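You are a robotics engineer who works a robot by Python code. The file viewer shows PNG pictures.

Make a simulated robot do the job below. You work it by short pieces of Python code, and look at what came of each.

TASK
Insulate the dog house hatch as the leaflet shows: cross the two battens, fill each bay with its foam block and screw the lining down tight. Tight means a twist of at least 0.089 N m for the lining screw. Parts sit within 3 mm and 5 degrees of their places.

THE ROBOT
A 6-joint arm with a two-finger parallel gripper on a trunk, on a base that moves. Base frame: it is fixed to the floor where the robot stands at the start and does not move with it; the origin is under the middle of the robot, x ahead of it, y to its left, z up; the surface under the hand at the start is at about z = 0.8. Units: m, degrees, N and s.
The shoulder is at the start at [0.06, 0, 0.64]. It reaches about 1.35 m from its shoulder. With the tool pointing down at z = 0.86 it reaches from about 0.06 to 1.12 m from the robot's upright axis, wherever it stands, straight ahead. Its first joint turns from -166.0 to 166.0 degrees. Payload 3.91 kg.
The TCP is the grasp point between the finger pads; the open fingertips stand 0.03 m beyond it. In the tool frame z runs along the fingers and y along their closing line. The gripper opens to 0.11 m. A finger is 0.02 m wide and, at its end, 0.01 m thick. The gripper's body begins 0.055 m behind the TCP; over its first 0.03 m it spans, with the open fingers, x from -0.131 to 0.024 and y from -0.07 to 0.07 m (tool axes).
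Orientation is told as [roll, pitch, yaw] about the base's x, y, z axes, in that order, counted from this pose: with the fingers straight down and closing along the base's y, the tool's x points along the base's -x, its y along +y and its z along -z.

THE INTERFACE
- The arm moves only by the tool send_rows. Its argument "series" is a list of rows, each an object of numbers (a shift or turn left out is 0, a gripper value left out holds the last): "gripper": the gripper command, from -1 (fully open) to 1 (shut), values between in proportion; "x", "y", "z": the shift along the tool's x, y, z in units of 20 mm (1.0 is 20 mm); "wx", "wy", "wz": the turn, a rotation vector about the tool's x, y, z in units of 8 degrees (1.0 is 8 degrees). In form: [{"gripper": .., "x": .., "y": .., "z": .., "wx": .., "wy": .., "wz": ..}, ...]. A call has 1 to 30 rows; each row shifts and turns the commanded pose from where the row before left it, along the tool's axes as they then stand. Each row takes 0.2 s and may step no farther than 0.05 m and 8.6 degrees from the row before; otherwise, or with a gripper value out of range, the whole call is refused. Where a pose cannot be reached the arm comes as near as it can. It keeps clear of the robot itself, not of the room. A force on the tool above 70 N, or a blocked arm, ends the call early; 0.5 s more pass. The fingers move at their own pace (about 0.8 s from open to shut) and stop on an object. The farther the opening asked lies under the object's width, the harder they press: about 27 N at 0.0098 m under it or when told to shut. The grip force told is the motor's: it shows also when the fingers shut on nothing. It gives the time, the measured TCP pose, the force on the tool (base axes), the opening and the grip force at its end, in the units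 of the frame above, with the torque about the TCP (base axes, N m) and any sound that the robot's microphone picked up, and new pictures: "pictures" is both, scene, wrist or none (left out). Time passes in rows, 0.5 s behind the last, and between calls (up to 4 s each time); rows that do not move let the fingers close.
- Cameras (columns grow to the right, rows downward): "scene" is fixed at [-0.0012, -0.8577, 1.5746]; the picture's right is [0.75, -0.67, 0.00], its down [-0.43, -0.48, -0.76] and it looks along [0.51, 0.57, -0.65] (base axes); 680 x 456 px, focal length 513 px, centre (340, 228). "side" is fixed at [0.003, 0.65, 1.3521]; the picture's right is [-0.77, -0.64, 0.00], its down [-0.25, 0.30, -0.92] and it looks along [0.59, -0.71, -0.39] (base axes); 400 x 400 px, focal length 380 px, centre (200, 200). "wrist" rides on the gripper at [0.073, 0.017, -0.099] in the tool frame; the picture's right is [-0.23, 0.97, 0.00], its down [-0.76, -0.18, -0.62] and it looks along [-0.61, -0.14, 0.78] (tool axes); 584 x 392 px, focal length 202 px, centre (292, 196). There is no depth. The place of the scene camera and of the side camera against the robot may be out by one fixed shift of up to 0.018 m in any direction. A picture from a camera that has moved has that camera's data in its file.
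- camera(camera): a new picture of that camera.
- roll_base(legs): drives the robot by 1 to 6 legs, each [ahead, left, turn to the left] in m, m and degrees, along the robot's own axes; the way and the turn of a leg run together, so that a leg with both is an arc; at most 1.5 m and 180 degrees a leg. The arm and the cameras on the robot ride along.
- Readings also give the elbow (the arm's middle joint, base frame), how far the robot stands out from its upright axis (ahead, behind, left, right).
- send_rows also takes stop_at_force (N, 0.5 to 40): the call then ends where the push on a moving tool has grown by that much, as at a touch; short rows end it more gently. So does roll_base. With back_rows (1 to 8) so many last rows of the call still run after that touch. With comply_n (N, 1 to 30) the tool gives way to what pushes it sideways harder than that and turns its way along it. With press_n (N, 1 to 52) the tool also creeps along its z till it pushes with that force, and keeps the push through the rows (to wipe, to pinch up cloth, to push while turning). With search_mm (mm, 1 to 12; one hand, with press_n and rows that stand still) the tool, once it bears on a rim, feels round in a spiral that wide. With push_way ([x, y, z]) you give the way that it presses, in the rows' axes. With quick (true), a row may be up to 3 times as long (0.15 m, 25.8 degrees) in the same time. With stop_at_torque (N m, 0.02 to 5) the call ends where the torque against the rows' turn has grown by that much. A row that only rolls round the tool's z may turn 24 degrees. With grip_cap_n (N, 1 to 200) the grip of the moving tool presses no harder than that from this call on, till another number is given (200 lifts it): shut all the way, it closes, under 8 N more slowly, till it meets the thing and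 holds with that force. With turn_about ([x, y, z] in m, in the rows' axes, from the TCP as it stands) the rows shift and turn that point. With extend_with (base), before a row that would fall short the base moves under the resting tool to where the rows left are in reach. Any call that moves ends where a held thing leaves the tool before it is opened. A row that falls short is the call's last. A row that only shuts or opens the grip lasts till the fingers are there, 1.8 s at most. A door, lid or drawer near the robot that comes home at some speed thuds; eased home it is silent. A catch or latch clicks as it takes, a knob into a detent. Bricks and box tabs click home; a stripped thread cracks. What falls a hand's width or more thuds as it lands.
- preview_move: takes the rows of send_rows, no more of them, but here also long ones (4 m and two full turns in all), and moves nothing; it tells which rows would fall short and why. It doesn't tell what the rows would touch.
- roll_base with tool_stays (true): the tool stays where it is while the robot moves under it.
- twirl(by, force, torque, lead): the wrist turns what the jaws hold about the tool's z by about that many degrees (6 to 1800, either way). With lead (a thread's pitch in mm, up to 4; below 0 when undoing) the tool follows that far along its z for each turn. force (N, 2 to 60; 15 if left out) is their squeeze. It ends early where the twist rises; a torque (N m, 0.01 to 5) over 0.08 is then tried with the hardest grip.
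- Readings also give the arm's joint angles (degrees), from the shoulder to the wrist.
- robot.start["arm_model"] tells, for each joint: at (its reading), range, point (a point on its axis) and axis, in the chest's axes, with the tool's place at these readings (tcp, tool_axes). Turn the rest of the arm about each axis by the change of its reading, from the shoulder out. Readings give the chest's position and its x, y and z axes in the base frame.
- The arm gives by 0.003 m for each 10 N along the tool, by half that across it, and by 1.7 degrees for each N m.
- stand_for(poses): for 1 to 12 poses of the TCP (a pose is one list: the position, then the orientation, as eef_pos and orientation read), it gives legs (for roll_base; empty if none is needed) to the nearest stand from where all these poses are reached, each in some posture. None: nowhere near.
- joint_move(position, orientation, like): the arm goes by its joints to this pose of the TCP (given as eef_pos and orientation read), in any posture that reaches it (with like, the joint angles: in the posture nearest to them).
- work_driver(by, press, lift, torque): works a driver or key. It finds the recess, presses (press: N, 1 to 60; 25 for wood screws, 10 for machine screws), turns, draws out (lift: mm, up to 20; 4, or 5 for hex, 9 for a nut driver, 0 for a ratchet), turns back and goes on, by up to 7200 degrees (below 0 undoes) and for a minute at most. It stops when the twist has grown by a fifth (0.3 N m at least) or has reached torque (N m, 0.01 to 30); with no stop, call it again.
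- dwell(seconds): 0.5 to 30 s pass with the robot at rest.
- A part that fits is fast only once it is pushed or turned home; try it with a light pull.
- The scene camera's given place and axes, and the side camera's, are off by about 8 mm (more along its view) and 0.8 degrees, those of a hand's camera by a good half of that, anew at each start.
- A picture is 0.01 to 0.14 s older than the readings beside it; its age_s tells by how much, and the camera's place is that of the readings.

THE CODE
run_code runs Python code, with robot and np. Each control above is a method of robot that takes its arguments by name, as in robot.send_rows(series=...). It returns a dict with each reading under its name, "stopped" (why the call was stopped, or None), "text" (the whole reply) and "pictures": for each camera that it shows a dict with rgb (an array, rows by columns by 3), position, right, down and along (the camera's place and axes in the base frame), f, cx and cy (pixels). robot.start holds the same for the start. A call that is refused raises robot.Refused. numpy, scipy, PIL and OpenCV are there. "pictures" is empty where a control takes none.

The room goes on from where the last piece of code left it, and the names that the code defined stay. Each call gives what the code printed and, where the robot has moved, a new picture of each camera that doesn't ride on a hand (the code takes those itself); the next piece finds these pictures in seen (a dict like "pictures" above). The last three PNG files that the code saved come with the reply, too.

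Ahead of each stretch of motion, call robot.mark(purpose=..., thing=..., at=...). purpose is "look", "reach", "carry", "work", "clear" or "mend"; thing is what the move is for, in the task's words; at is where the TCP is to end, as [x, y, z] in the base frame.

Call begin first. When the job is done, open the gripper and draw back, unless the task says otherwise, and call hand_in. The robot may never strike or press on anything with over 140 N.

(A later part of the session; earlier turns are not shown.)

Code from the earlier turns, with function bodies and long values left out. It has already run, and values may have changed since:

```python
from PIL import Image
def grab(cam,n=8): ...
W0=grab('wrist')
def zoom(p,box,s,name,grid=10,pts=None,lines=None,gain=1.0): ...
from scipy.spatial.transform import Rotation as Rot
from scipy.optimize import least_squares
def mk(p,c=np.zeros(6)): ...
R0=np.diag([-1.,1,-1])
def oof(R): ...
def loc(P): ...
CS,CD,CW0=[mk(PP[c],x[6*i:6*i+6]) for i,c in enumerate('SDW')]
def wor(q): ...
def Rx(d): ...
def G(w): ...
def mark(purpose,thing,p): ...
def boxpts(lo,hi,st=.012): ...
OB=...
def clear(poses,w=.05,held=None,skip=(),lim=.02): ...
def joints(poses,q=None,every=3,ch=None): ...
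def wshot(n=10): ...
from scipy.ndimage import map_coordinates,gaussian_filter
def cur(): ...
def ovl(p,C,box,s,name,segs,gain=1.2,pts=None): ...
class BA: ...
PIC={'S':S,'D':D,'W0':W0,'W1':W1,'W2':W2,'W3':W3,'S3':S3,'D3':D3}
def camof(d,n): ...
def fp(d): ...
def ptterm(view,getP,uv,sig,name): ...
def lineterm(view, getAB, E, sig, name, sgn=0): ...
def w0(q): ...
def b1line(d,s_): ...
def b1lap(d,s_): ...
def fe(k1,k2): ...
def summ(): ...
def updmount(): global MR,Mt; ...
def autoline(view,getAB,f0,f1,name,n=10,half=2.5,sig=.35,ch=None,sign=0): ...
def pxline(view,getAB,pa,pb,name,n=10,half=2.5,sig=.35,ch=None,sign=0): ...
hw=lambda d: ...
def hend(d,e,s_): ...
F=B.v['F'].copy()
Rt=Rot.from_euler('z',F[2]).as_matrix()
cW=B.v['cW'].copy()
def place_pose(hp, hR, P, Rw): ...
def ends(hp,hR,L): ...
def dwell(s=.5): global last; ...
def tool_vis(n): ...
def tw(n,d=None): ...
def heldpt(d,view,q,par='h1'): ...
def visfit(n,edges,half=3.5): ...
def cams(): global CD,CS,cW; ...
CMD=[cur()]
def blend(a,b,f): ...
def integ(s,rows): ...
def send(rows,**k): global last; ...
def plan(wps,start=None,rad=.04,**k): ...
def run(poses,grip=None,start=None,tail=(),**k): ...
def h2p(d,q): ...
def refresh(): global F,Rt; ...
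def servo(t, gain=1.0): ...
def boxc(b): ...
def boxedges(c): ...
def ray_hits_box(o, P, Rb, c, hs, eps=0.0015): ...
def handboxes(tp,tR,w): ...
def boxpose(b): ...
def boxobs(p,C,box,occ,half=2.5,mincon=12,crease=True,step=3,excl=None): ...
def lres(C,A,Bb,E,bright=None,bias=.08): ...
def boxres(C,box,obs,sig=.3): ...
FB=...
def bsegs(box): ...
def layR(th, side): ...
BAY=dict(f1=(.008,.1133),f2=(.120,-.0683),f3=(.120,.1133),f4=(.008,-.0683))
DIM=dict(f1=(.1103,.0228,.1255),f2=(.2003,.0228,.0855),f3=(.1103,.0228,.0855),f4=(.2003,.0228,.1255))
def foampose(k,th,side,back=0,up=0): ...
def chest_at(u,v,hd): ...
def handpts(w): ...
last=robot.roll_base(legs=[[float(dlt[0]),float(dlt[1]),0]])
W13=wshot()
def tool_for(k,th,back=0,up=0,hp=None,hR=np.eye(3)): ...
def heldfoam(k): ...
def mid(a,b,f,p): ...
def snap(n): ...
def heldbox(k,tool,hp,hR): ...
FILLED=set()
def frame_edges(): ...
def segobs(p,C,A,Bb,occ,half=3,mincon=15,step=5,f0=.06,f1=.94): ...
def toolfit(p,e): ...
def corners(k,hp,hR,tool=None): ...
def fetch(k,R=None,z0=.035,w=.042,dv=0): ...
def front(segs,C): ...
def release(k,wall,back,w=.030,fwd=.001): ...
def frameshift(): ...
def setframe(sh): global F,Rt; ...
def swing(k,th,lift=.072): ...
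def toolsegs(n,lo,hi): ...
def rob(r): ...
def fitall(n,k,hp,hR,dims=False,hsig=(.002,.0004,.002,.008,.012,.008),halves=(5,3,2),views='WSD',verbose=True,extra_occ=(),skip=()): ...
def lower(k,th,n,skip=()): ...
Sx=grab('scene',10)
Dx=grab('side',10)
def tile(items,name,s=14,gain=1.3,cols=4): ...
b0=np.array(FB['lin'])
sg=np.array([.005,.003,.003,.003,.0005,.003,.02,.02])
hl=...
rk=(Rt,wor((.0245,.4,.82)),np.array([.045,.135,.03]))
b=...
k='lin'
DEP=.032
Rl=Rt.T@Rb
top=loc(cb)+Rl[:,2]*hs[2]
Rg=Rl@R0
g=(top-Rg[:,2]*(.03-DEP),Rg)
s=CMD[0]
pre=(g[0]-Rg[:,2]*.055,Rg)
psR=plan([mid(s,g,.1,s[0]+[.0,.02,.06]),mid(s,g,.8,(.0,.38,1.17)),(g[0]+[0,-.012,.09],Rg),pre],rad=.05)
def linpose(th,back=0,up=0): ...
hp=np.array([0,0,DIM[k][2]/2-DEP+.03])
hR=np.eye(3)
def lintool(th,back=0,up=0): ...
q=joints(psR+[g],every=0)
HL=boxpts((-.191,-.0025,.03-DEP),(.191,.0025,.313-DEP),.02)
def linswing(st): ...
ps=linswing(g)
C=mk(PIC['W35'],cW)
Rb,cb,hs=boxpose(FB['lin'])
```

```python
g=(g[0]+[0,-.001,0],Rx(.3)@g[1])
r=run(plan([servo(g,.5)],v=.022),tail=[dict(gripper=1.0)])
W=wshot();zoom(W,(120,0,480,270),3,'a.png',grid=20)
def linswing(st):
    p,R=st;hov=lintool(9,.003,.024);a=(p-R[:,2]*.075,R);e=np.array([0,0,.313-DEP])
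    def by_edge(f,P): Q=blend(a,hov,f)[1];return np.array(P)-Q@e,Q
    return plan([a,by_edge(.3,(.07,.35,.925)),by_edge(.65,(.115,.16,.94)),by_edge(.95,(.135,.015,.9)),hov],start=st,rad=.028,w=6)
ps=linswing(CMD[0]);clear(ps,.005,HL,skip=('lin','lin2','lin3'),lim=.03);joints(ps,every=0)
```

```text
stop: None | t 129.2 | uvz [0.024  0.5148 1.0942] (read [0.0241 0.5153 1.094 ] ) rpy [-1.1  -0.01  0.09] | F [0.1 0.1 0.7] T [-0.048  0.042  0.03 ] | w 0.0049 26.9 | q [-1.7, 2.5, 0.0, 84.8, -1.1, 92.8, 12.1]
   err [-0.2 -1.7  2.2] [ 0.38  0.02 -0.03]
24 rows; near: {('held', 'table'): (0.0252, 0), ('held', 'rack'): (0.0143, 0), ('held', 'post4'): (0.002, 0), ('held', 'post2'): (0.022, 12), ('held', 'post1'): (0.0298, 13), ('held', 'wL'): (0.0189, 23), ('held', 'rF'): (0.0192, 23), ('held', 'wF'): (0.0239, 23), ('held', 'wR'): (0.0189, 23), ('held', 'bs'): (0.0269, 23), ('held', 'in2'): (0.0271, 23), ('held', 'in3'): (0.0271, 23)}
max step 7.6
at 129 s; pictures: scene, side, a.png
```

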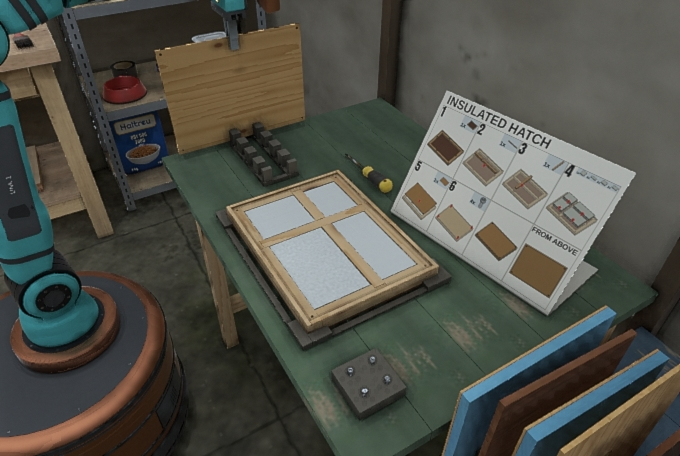

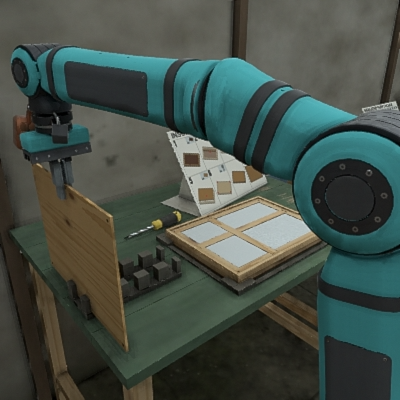

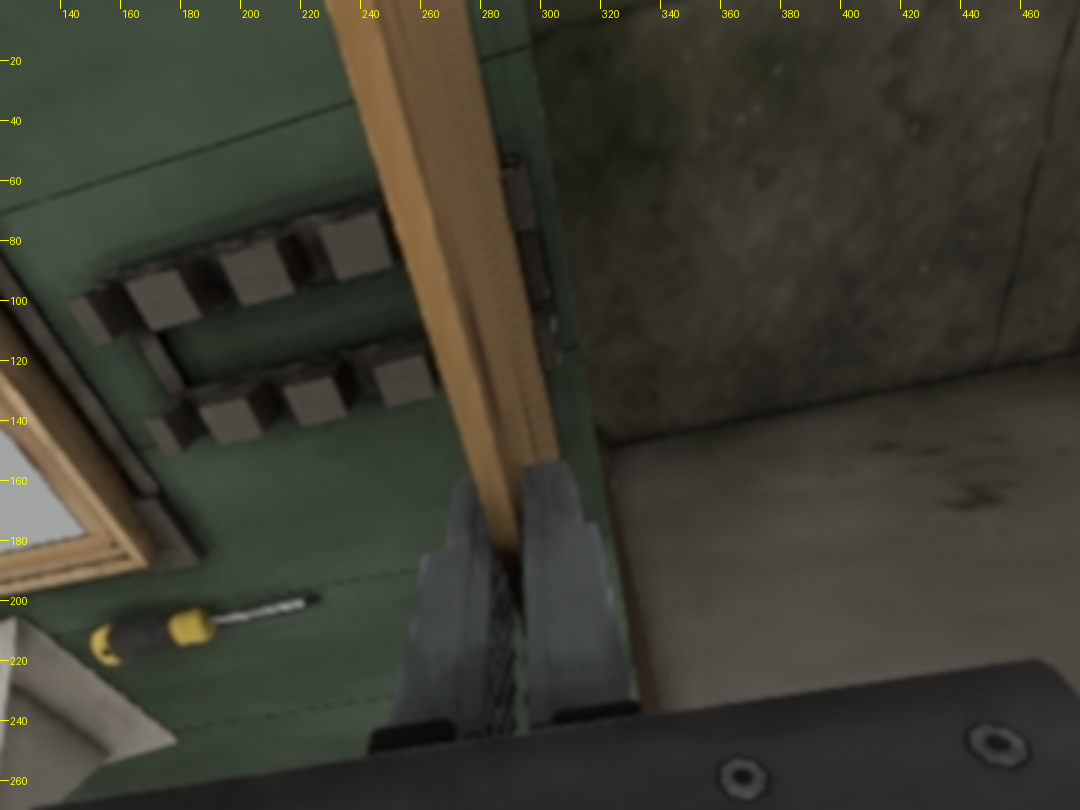

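```python
def linswing(st):
    p,R=st;hov=lintool(10,.003,.036);a=(p-R[:,2]*.075,R);e=np.array([0,0,.313-DEP])
    def by_edge(f,P): Q=blend(a,hov,f)[1];return np.array(P)-Q@e,Q
    return plan([a,by_edge(.3,(.07,.35,.925)),by_edge(.65,(.115,.16,.94)),by_edge(.95,(.135,.015,.905)),hov],start=st,rad=.028,w=6)
ps=linswing(CMD[0])
mark('carry','lining',lintool(7)[0])
r=run(ps)
snap('36');hp=np.array([0,0,DIM[k][2]/2-.0305+.03])
sg=bsegs(heldbox(k,cur(),hp,hR));C=mk(PIC['W36'],cW)
ovl(PIC['W36'],C,(0,0,584,300),2.4,'a.png',front(sg+[e[:2] for e in frame_edges()],C),1.0);ovl(PIC['S36'],CS,(200,130,460,350),5.3,'b.png',sg,1.0);ovl(PIC['D36'],CD,(150,170,345,300),7,'c.png',sg,1.0)
```

```text
stop: None | t 135.1 | uvz [-0.1375 -0.0013  0.9155] (read [-0.1372  0.0002  0.9165] ) rpy [ 79.98  -0.11 -90.01] | F [-0.4 -0.5 -2.6] T [-0.015  0.414 -0.01 ] | w 0.0049 27.3 | q [68.5, -5.8, 0.0, 131.3, 100.9, 58.4, -35.9]
   err [ 0.1 -1.3 -0.4] [-0.11  0.02 -0.01]
at 135 s; pictures: scene, side, a.png, b.png, c.png
```

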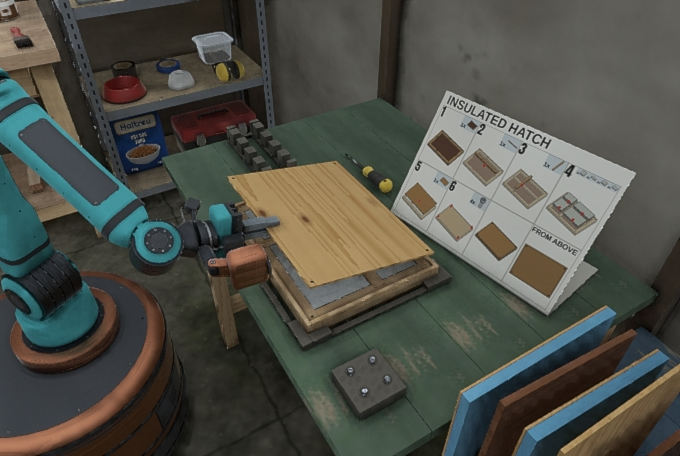

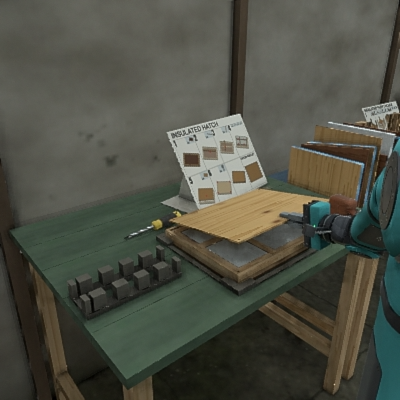

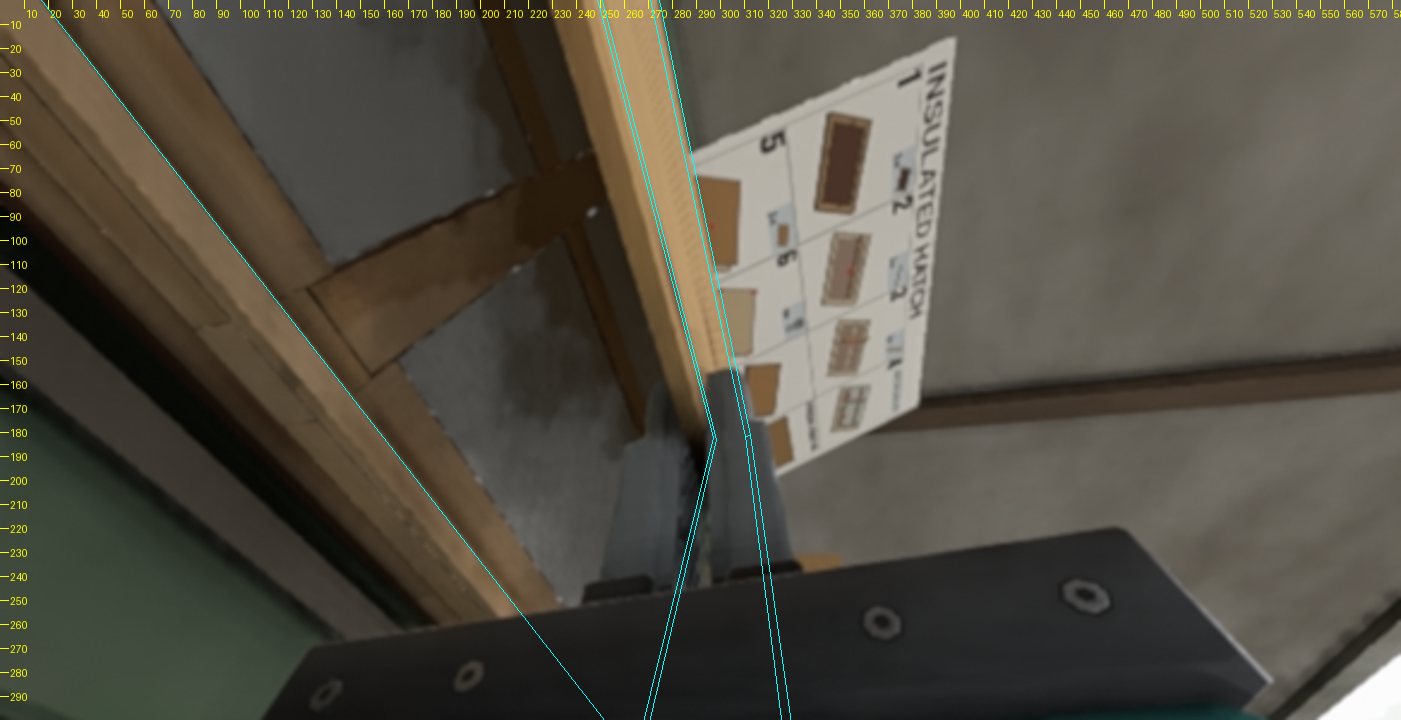

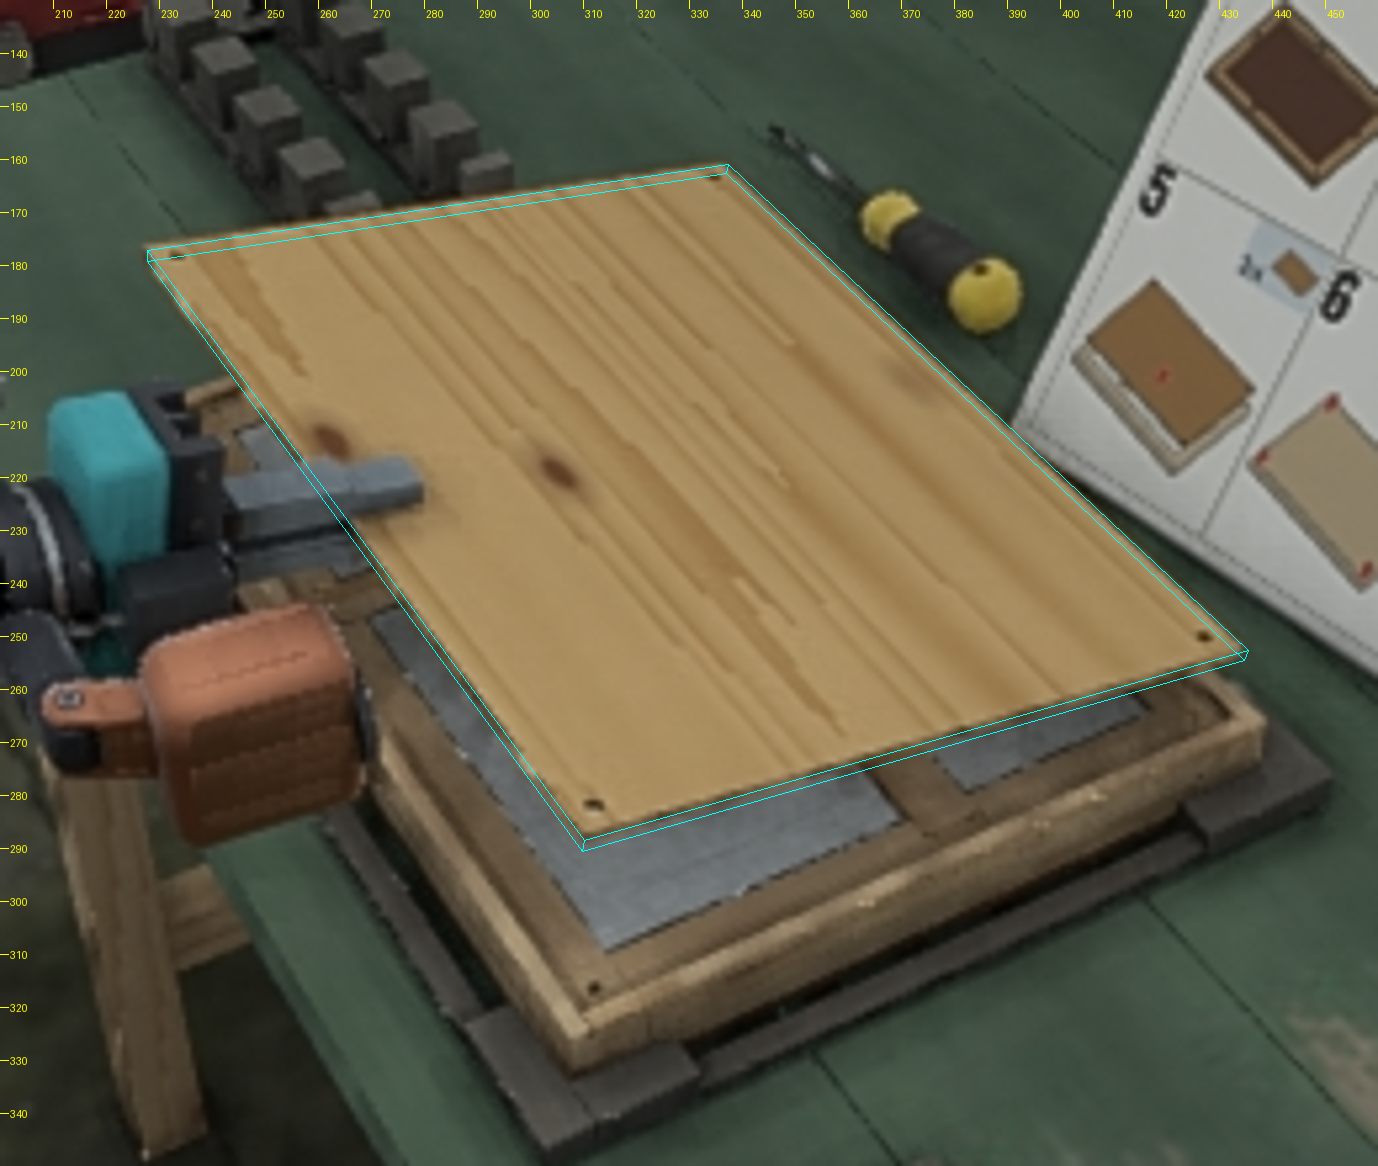

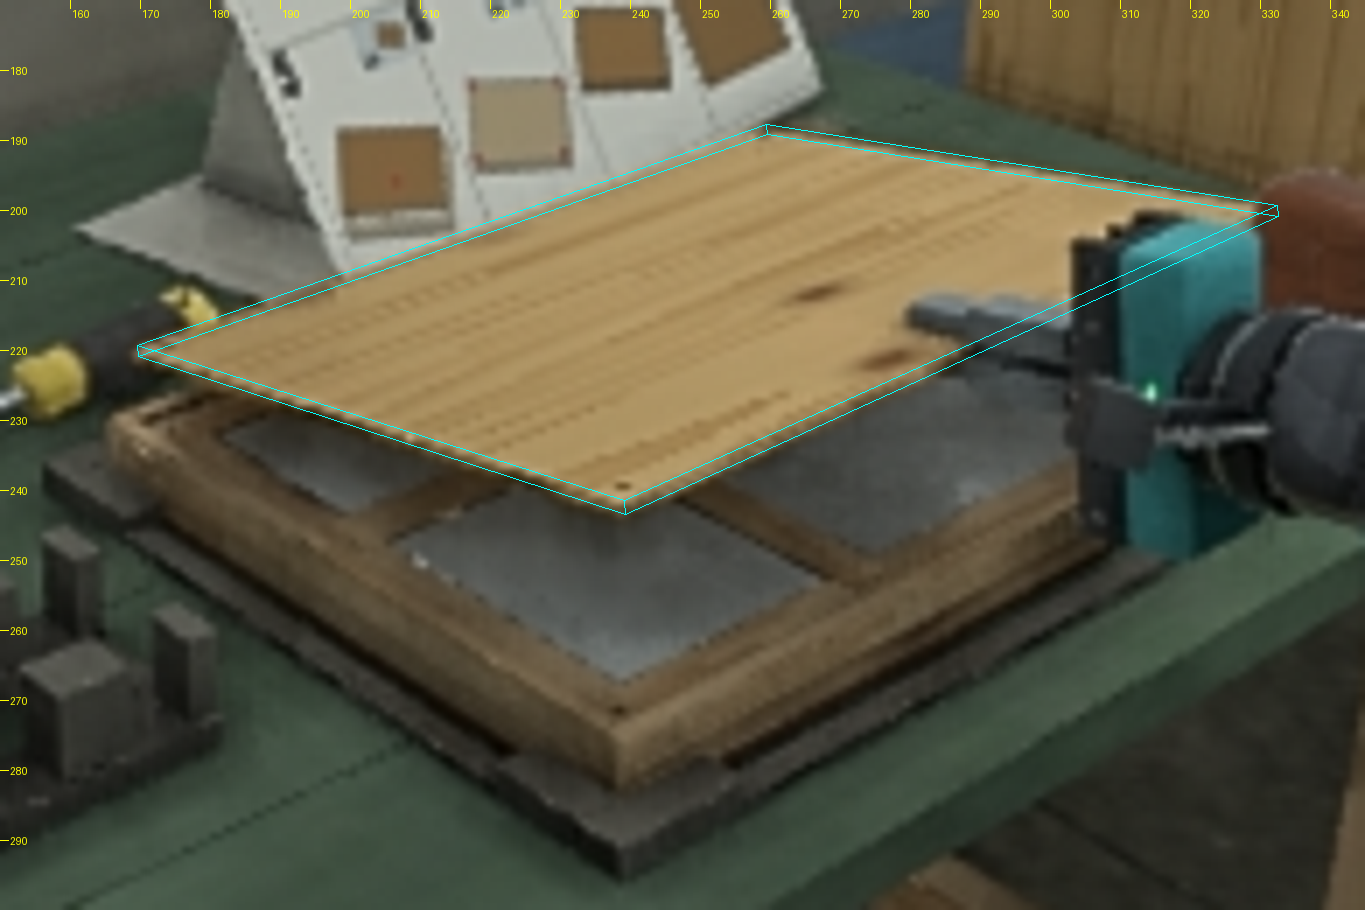

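```python
def blob(p,uv,r=3,search=3):
    g=p['rgb'].astype(float)[...,0];gs=gaussian_filter(g,.8)-gaussian_filter(g,2.5)
    x0,y0=int(uv[0]),int(uv[1]);sub=gs[y0-search:y0+search+1,x0-search:x0+search+1];j,i=np.unravel_index(sub.argmin(),sub.shape);x0+=i-search;y0+=j-search
    c=np.array([x0+.5,y0+.5])
    for it in range(4):
        yy,xx=np.mgrid[y0-r:y0+r+1,x0-r:x0+r+1];dd=np.hypot(xx+.5-c[0],yy+.5-c[1]);sub=g[y0-r:y0+r+1,x0-r:x0+r+1]
        bg=np.median(sub[(dd>r-1.2)&(dd<r+.3)]);w=np.clip(bg*.95-sub,0,None)*(dd<r-.7)
        if w.sum()<=0: return None,0
        c=np.array([(w*(xx+.5)).sum(),(w*(yy+.5)).sum()])/w.sum()
    return c,w.sum()
def fitlin(n,P0,Q0,sig=(.004,.004,.004,.02,.02,.02),occ=None,holes=True,halves=(2.5,1.5),skipH=()):
    L,t,H=DIM['lin'];x=np.zeros(6);sig=np.array(sig);p,R=cur();occ=handboxes(wor(p),Rt@R,last['gripper_width']) if occ is None else occ
    def bx(x): return Rt@Q0@Rot.from_rotvec(x[3:]).as_matrix(),wor(P0+x[:3]),np.array([L,t,H])/2
    for half in halves:
        b=bx(x);OBS={v:boxobs(PIC[v+n],C,b,occ,half,mincon=14,crease=False) for v,C in(('S',CS),('D',CD))};HO=[]
        for v,C in(('S',CS),('D',CD)):
            for i in(-1,1):
                for j in(-1,1):
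                    q=np.array([i*.181,t/2,j*.1309]);P=b[1]+b[0]@q
                    if (v,i,j) in skipH or any(ray_hits_box(C.t,P[None],*o)[0] for o in occ): continue
                    c,w=blob(PIC[v+n],C.proj(P),search=2)
                    if holes and c is not None and w>45: HO.append((v,C,q,c))
        def f(x):
            b=bx(x);return np.concatenate([rob(boxres(C,b,OBS[v],.35)) for v,C in(('S',CS),('D',CD))]+[rob((C.proj(b[1]+b[0]@q)-c)/.2) for v,C,q,c in HO]+[x/sig])
        s=least_squares(f,x,x_scale=.001);x=s.x
    b=bx(x);print('holes',[(v,(C.proj(b[1]+b[0]@q)-c).round(1).tolist()) for v,C,q,c in HO]);print('edges',{v:[(len(o[2]),round(float(lres(C,b[1]+b[0]@(o[0]*b[2]),b[1]+b[0]@(o[1]*b[2]),o[2],o[4]).mean()),1)) for o in OBS[v]] for v,C in(('S',CS),('D',CD))},'sd',np.sqrt(np.diag(np.linalg.inv(s.jac.T@s.jac))))
    P,Q=loc(b[1]),Rt.T@b[0]
    for nm,j in(('far-bot',1),('near-bot',-1)): print(nm,[(P+Q@[i*L/2,-t/2,j*H/2]).round(4) for i in(-1,1)])
    return P,Q
DIM[k]=(.3822,.0054,.2828)
p,R=cur();P,Q=fitlin('36',p+R@hp+[0,.002,0],R)
hp=R.T@(P-p);hR=R.T@Q;print(hp,np.degrees(Rot.from_matrix(hR).as_rotvec()))
sg=bsegs(heldbox(k,cur(),hp,hR));ovl(PIC['S36'],CS,(200,130,460,350),5.3,'b.png',sg,1.0)
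```

```text
holes [('S', [2.7, -0.0]), ('S', [1.0, 0.1]), ('S', [0.1, -0.6]), ('S', [-0.1, 0.2]), ('D', [-3.4, 2.1])]
edges {'S': [(8, -0.4), (24, 0.3), (31, -0.2), (28, 0.3)], 'D': [(12, -0.4), (13, -0.3), (20, 0.0), (13, 0.5)]} sd [0.0003 0.0004 0.0003 0.0014 0.0016 0.0011]
far-bot [array([ 0.1429, -0.1888,  0.8609]), array([0.1378, 0.1933, 0.8623])]
near-bot [array([-0.1347, -0.1927,  0.915 ]), array([-0.1398,  0.1894,  0.9164])]
[0.0017 0.0004 0.1417] [0.998  0.8285 0.1674]
at 135 s; pictures: b.png
```

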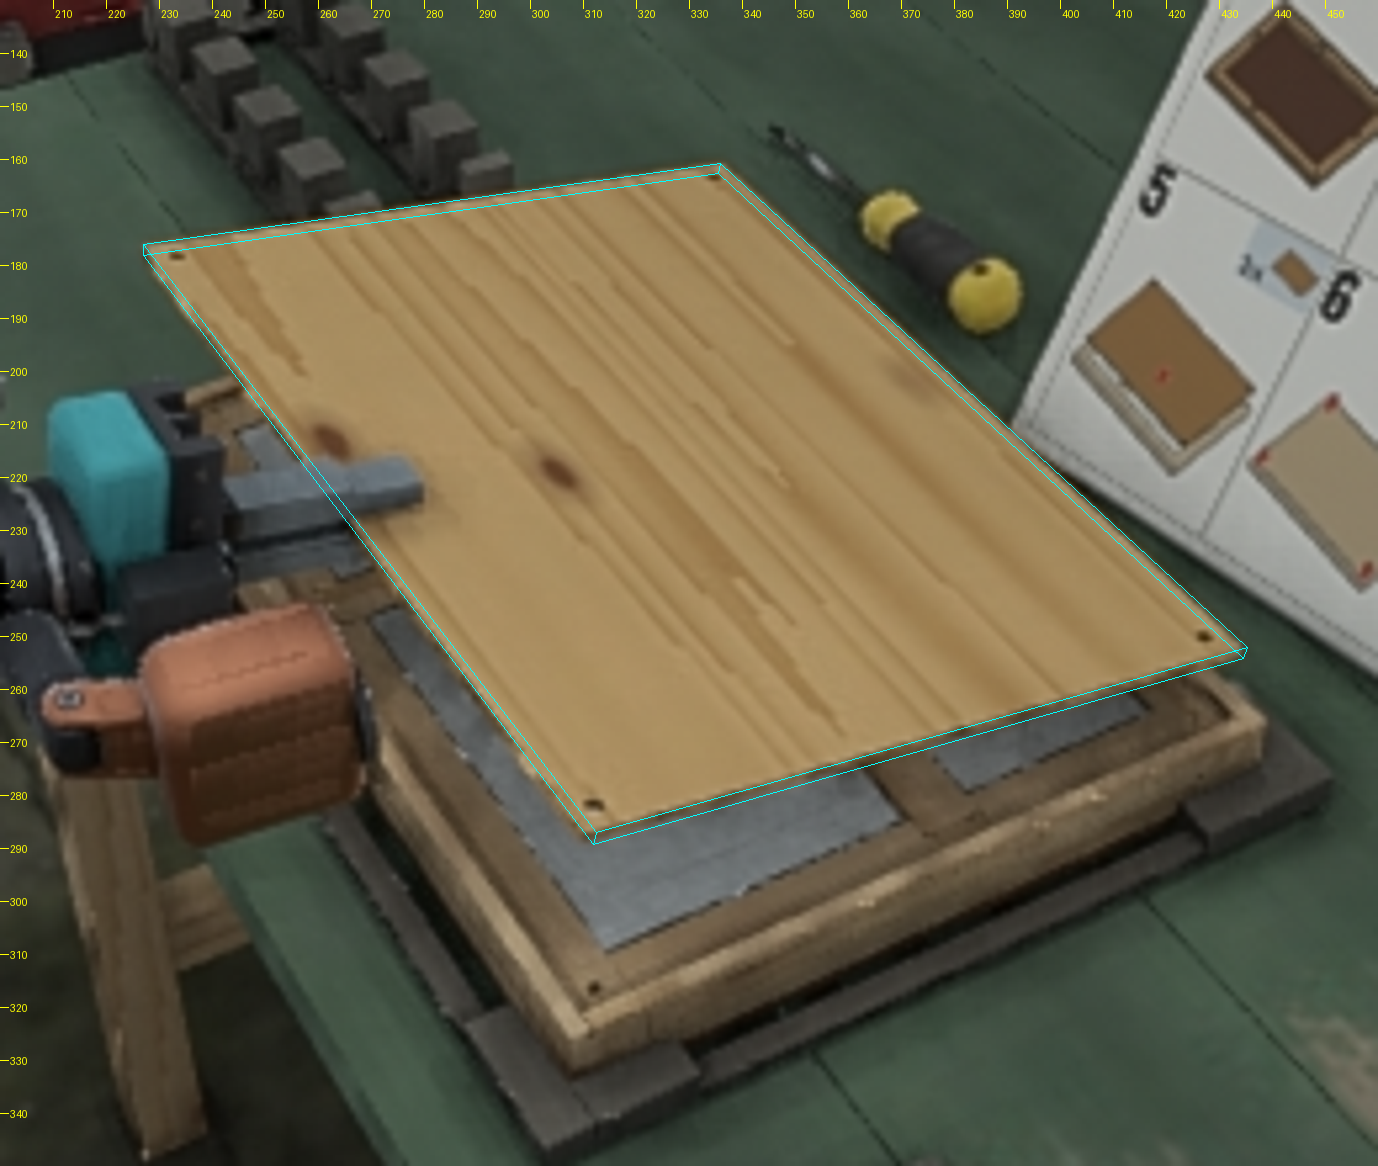

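```python
def holefit(n,P0,Q0,obs,sig=(.004,.004,.004,.03,.03,.03)):
    t=DIM['lin'][1];HO=[]
    for v,i,j,uv in obs:
        c,w=blob(PIC[v+n],uv,search=1);HO.append(({'S':CS,'D':CD}[v],np.array([i*.181,t/2,j*.1309]),c))
    pose=lambda x:(P0+x[:3],Q0@Rot.from_rotvec(x[3:]).as_matrix())
    def f(x):
        P,Q=pose(x);return np.concatenate([(C.proj(wor(P+Q@q))-c)/.2 for C,q,c in HO]+[x/np.array(sig)])
    s=least_squares(f,np.zeros(6),x_scale=.001);print('hole res px',(s.fun[:-6]*.2).round(2));return pose(s.x)
P,Q=holefit('36',p+R@[0,0,.141],R,[('S',1,-1,(233.3,178.2)),('S',1,1,(334.7,163.3)),('S',-1,1,(427.2,249.9)),('S',-1,-1,(312,281.8)),('D',1,-1,(239,239.3))])
print(R.T@(P-p),np.degrees(Rot.from_matrix(R.T@Q).as_rotvec()))
P,Q=fitlin('36',P,Q,halves=(1.8,1.3))
hp=R.T@(P-p);hR=R.T@Q;print(hp,np.degrees(Rot.from_matrix(hR).as_rotvec()))
sg=bsegs(heldbox(k,cur(),hp,hR));ovl(PIC['S36'],CS,(200,130,460,350),5.3,'b.png',sg,1.0);ovl(PIC['D36'],CD,(150,170,345,300),7,'c.png',sg,1.0)
```

```text
hole res px [-0.26  0.03  0.14  0.16 -0.   -0.13  0.04  0.12 -0.16 -0.14]
[ 0.0027 -0.0001  0.14  ] [ 0.3004  0.1841 -0.1164]
holes [('S', [0.4, 0.1]), ('S', [-0.0, -0.0]), ('S', [-0.1, -0.1]), ('S', [0.1, 0.1]), ('D', [-3.0, 2.1]), ('D', [-0.5, -0.1])]
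edges {'S': [(3, -0.0), (4, 0.2), (32, -0.0), (28, 0.1)], 'D': [(8, 0.3), (13, -0.1), (23, 0.0)]} sd [0.0003 0.0003 0.0003 0.0014 0.0013 0.001 ]
far-bot [array([ 0.1405, -0.1884,  0.8622]), array([0.1388, 0.1938, 0.8619])]
near-bot [array([-0.1376, -0.1896,  0.9134]), array([-0.1393,  0.1926,  0.913 ])]
[ 0.0035 -0.0007  0.1409] [0.4024 0.2736 0.0078]
at 135 s; pictures: b.png, c.png
```

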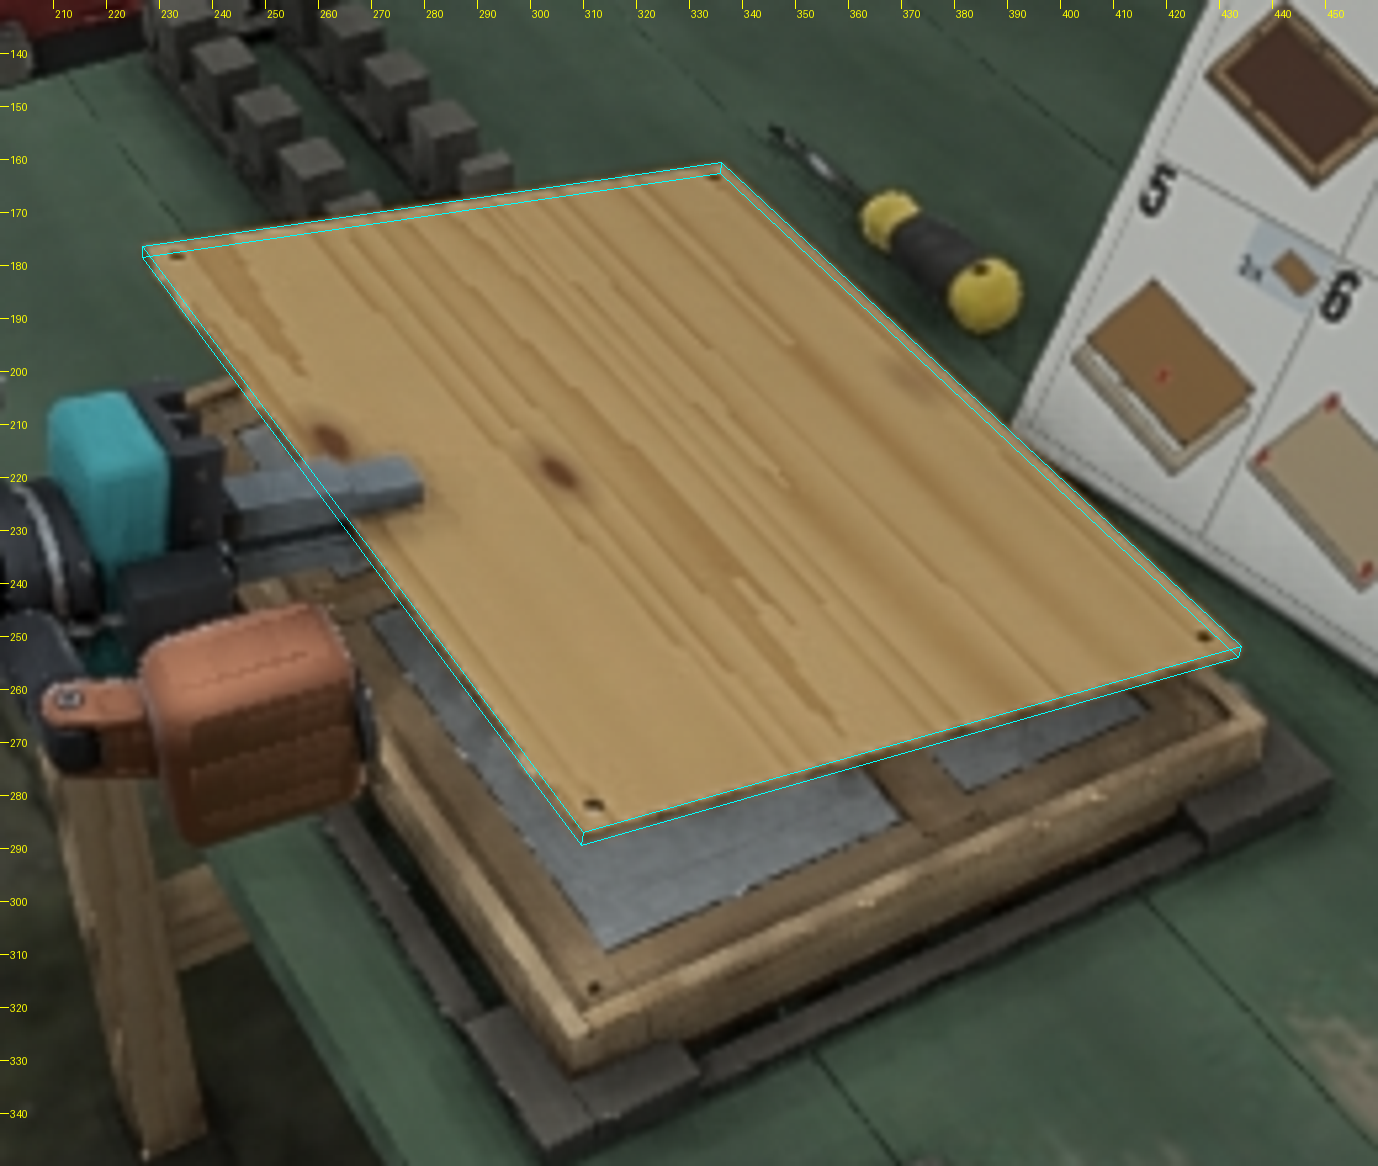

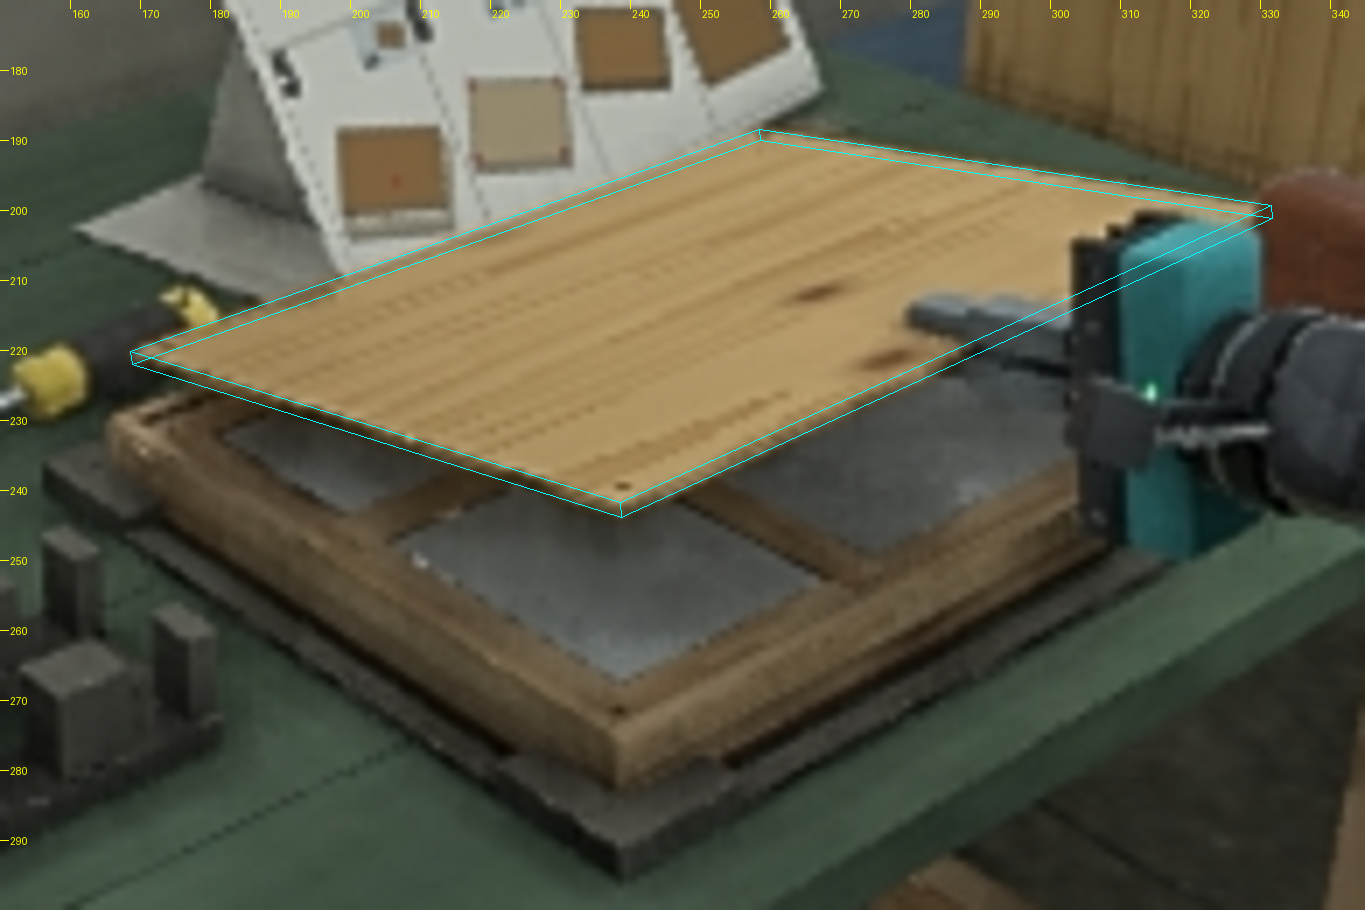

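```python
t=lintool(7,.002,.009)
r=run(plan([servo(t,.6)],v=.012))
snap('37');p,R=cur()
P,Q=fitlin('37',p+R@hp,R@hR,sig=(.002,.002,.002,.006,.006,.006),halves=(2,1.5,1.2),skipH=(('D',-1,1),('D',-1,-1),('D',1,1)))
hp=R.T@(P-p);hR=R.T@Q;print(hp,np.degrees(Rot.from_matrix(hR).as_rotvec()))
sg=bsegs(heldbox(k,cur(),hp,hR));ovl(PIC['S37'],CS,(210,150,450,340),5.7,'b.png',sg,1.0);zoom(PIC['D37'],(150,180,345,300),7,'c.png')
```

```text
stop: None | t 136.7 | uvz [-0.1384 -0.0032  0.8751] (read [-0.1376 -0.0017  0.8769] ) rpy [ 83.31  -0.12 -90.15] | F [ 0.1  0.2 -2.9] T [0.01  0.388 0.   ] | w 0.0049 27.2 | q [69.0, -2.5, 0.0, 134.6, 107.2, 62.5, -44.6]
   err [ 2.2 -1.2  0.3] [-0.15  0.11  0.11]
holes [('S', [0.2, -1.5]), ('S', [-0.1, -1.0]), ('S', [0.4, -0.5]), ('S', [0.1, -0.1]), ('D', [-1.2, 0.2])]
edges {'S': [(27, -0.2), (28, 0.1), (33, 0.1), (28, 0.1)], 'D': [(11, 0.0), (16, -0.2), (22, 0.0)]} sd [0.0003 0.0004 0.0003 0.0016 0.0013 0.0012]
far-bot [array([ 0.142 , -0.1892,  0.8387]), array([0.1415, 0.193 , 0.8363])]
near-bot [array([-0.1385, -0.1894,  0.8742]), array([-0.1391,  0.1928,  0.8718])]
[ 0.0054 -0.0007  0.1412] [ 0.5252  0.2046 -0.2611]
at 137 s; pictures: scene, side, b.png, c.png
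```

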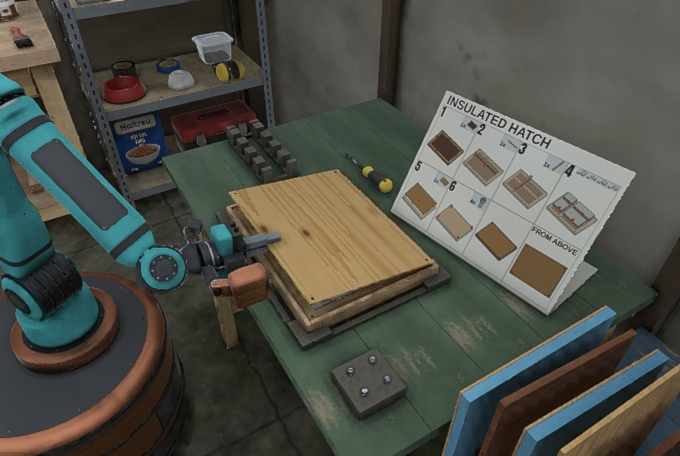

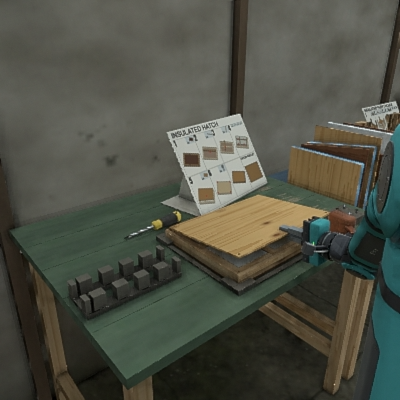

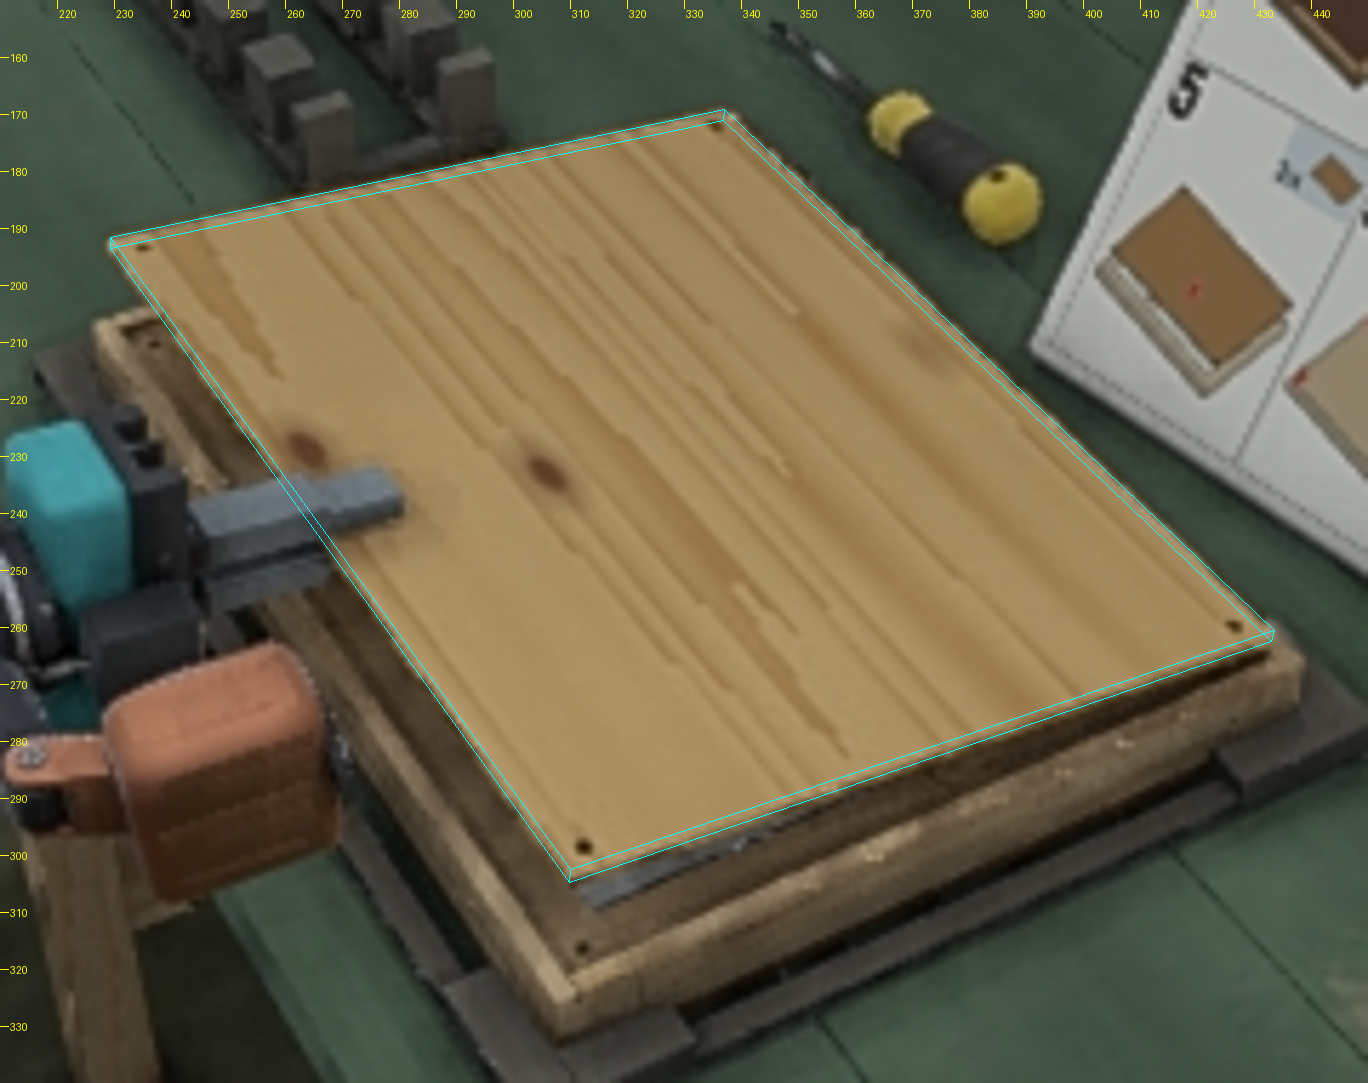

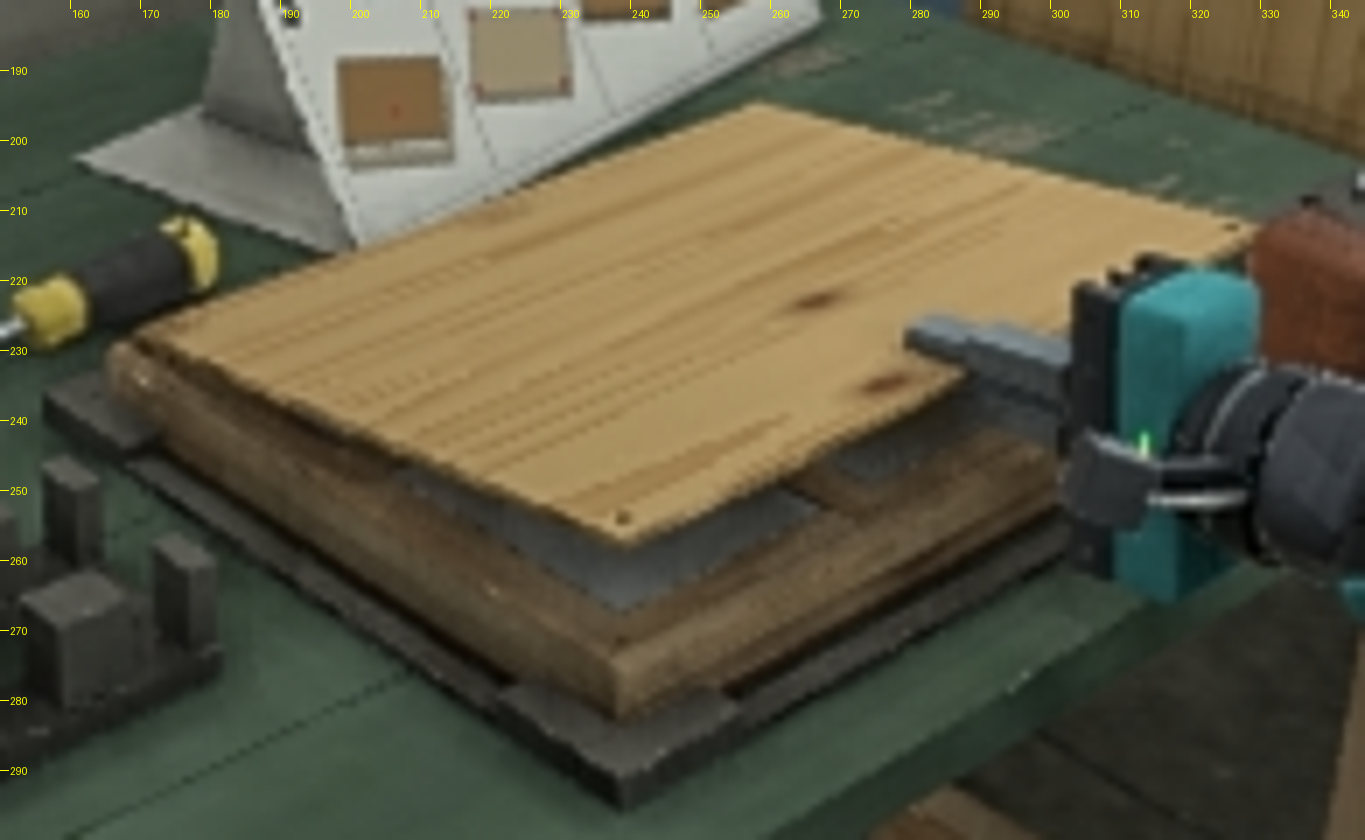

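```python
def lincorners(P,Q):
    L,t,H=DIM['lin']
    for nm,j in(('far-bot',1),('near-bot',-1)): print(nm,[(P+Q@[i*L/2,-t/2,j*H/2]).round(4) for i in(-1,1)])
P,Q=holefit('37',p+R@[.002,0,.1405],R@Rx(.35),[('S',1,-1,(235.1,193.2)),('S',1,1,(335.8,172.1)),('S',-1,1,(426.5,259.6)),('S',-1,-1,(312.4,298.5)),('D',1,-1,(239,253.8)),('D',-1,-1,(325.8,212.3))],sig=(.003,.003,.003,.006,.006,.006))
lincorners(P,Q);print(R.T@(P-p),np.degrees(Rot.from_matrix(R.T@Q).as_rotvec()))
# the frame's own holes through the same finder, for the cameras' local error
for v,C,pp in(('S',CS,Sx),('S',CS,PIC['S35']),('D',CD,Dx),('D',CD,PIC['D35'])):
    o=[]
    for a,b in((-1,1),(1,1),(1,-1),(-1,-1)):
        uv=C.proj(wor((a*.1309,b*.181,F[3])));c,w=blob(pp,uv,search=1);o.append(None if c is None else ((uv-c).round(2).tolist(),int(w)))
    print(v,o)
```

```text
hole res px [-0.07  0.17  0.37  0.56  0.47 -0.34 -0.61 -0.6   1.02 -0.78 -0.85  1.36]
far-bot [array([ 0.1381, -0.1952,  0.8439]), array([0.1389, 0.187 , 0.8388])]
near-bot [array([-0.1425, -0.1941,  0.8789]), array([-0.1417,  0.188 ,  0.8738])]
[0.0001 0.0025 0.1375] [ 0.4151 -0.0464 -0.6295]
S [([0.44, 0.41], 133), ([-0.15, -0.02], 90), ([-0.01, -0.38], 189), ([-0.05, -0.16], 338)]
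S [([0.46, 0.46], 133), ([-0.11, 0.03], 95), ([-0.0, -0.39], 171), ([-0.05, -0.16], 372)]
D [([-0.34, -0.43], 250), ([1.31, 2.05], 342), ([0.15, 1.76], 283), ([-2.91, -2.02], 109)]
D [([-0.33, -0.4], 256), ([0.36, 2.38], 260), ([0.15, 1.76], 280), ([1.24, -0.39], 61)]
at 137 s; pictures: none, as the robot has not moved
```

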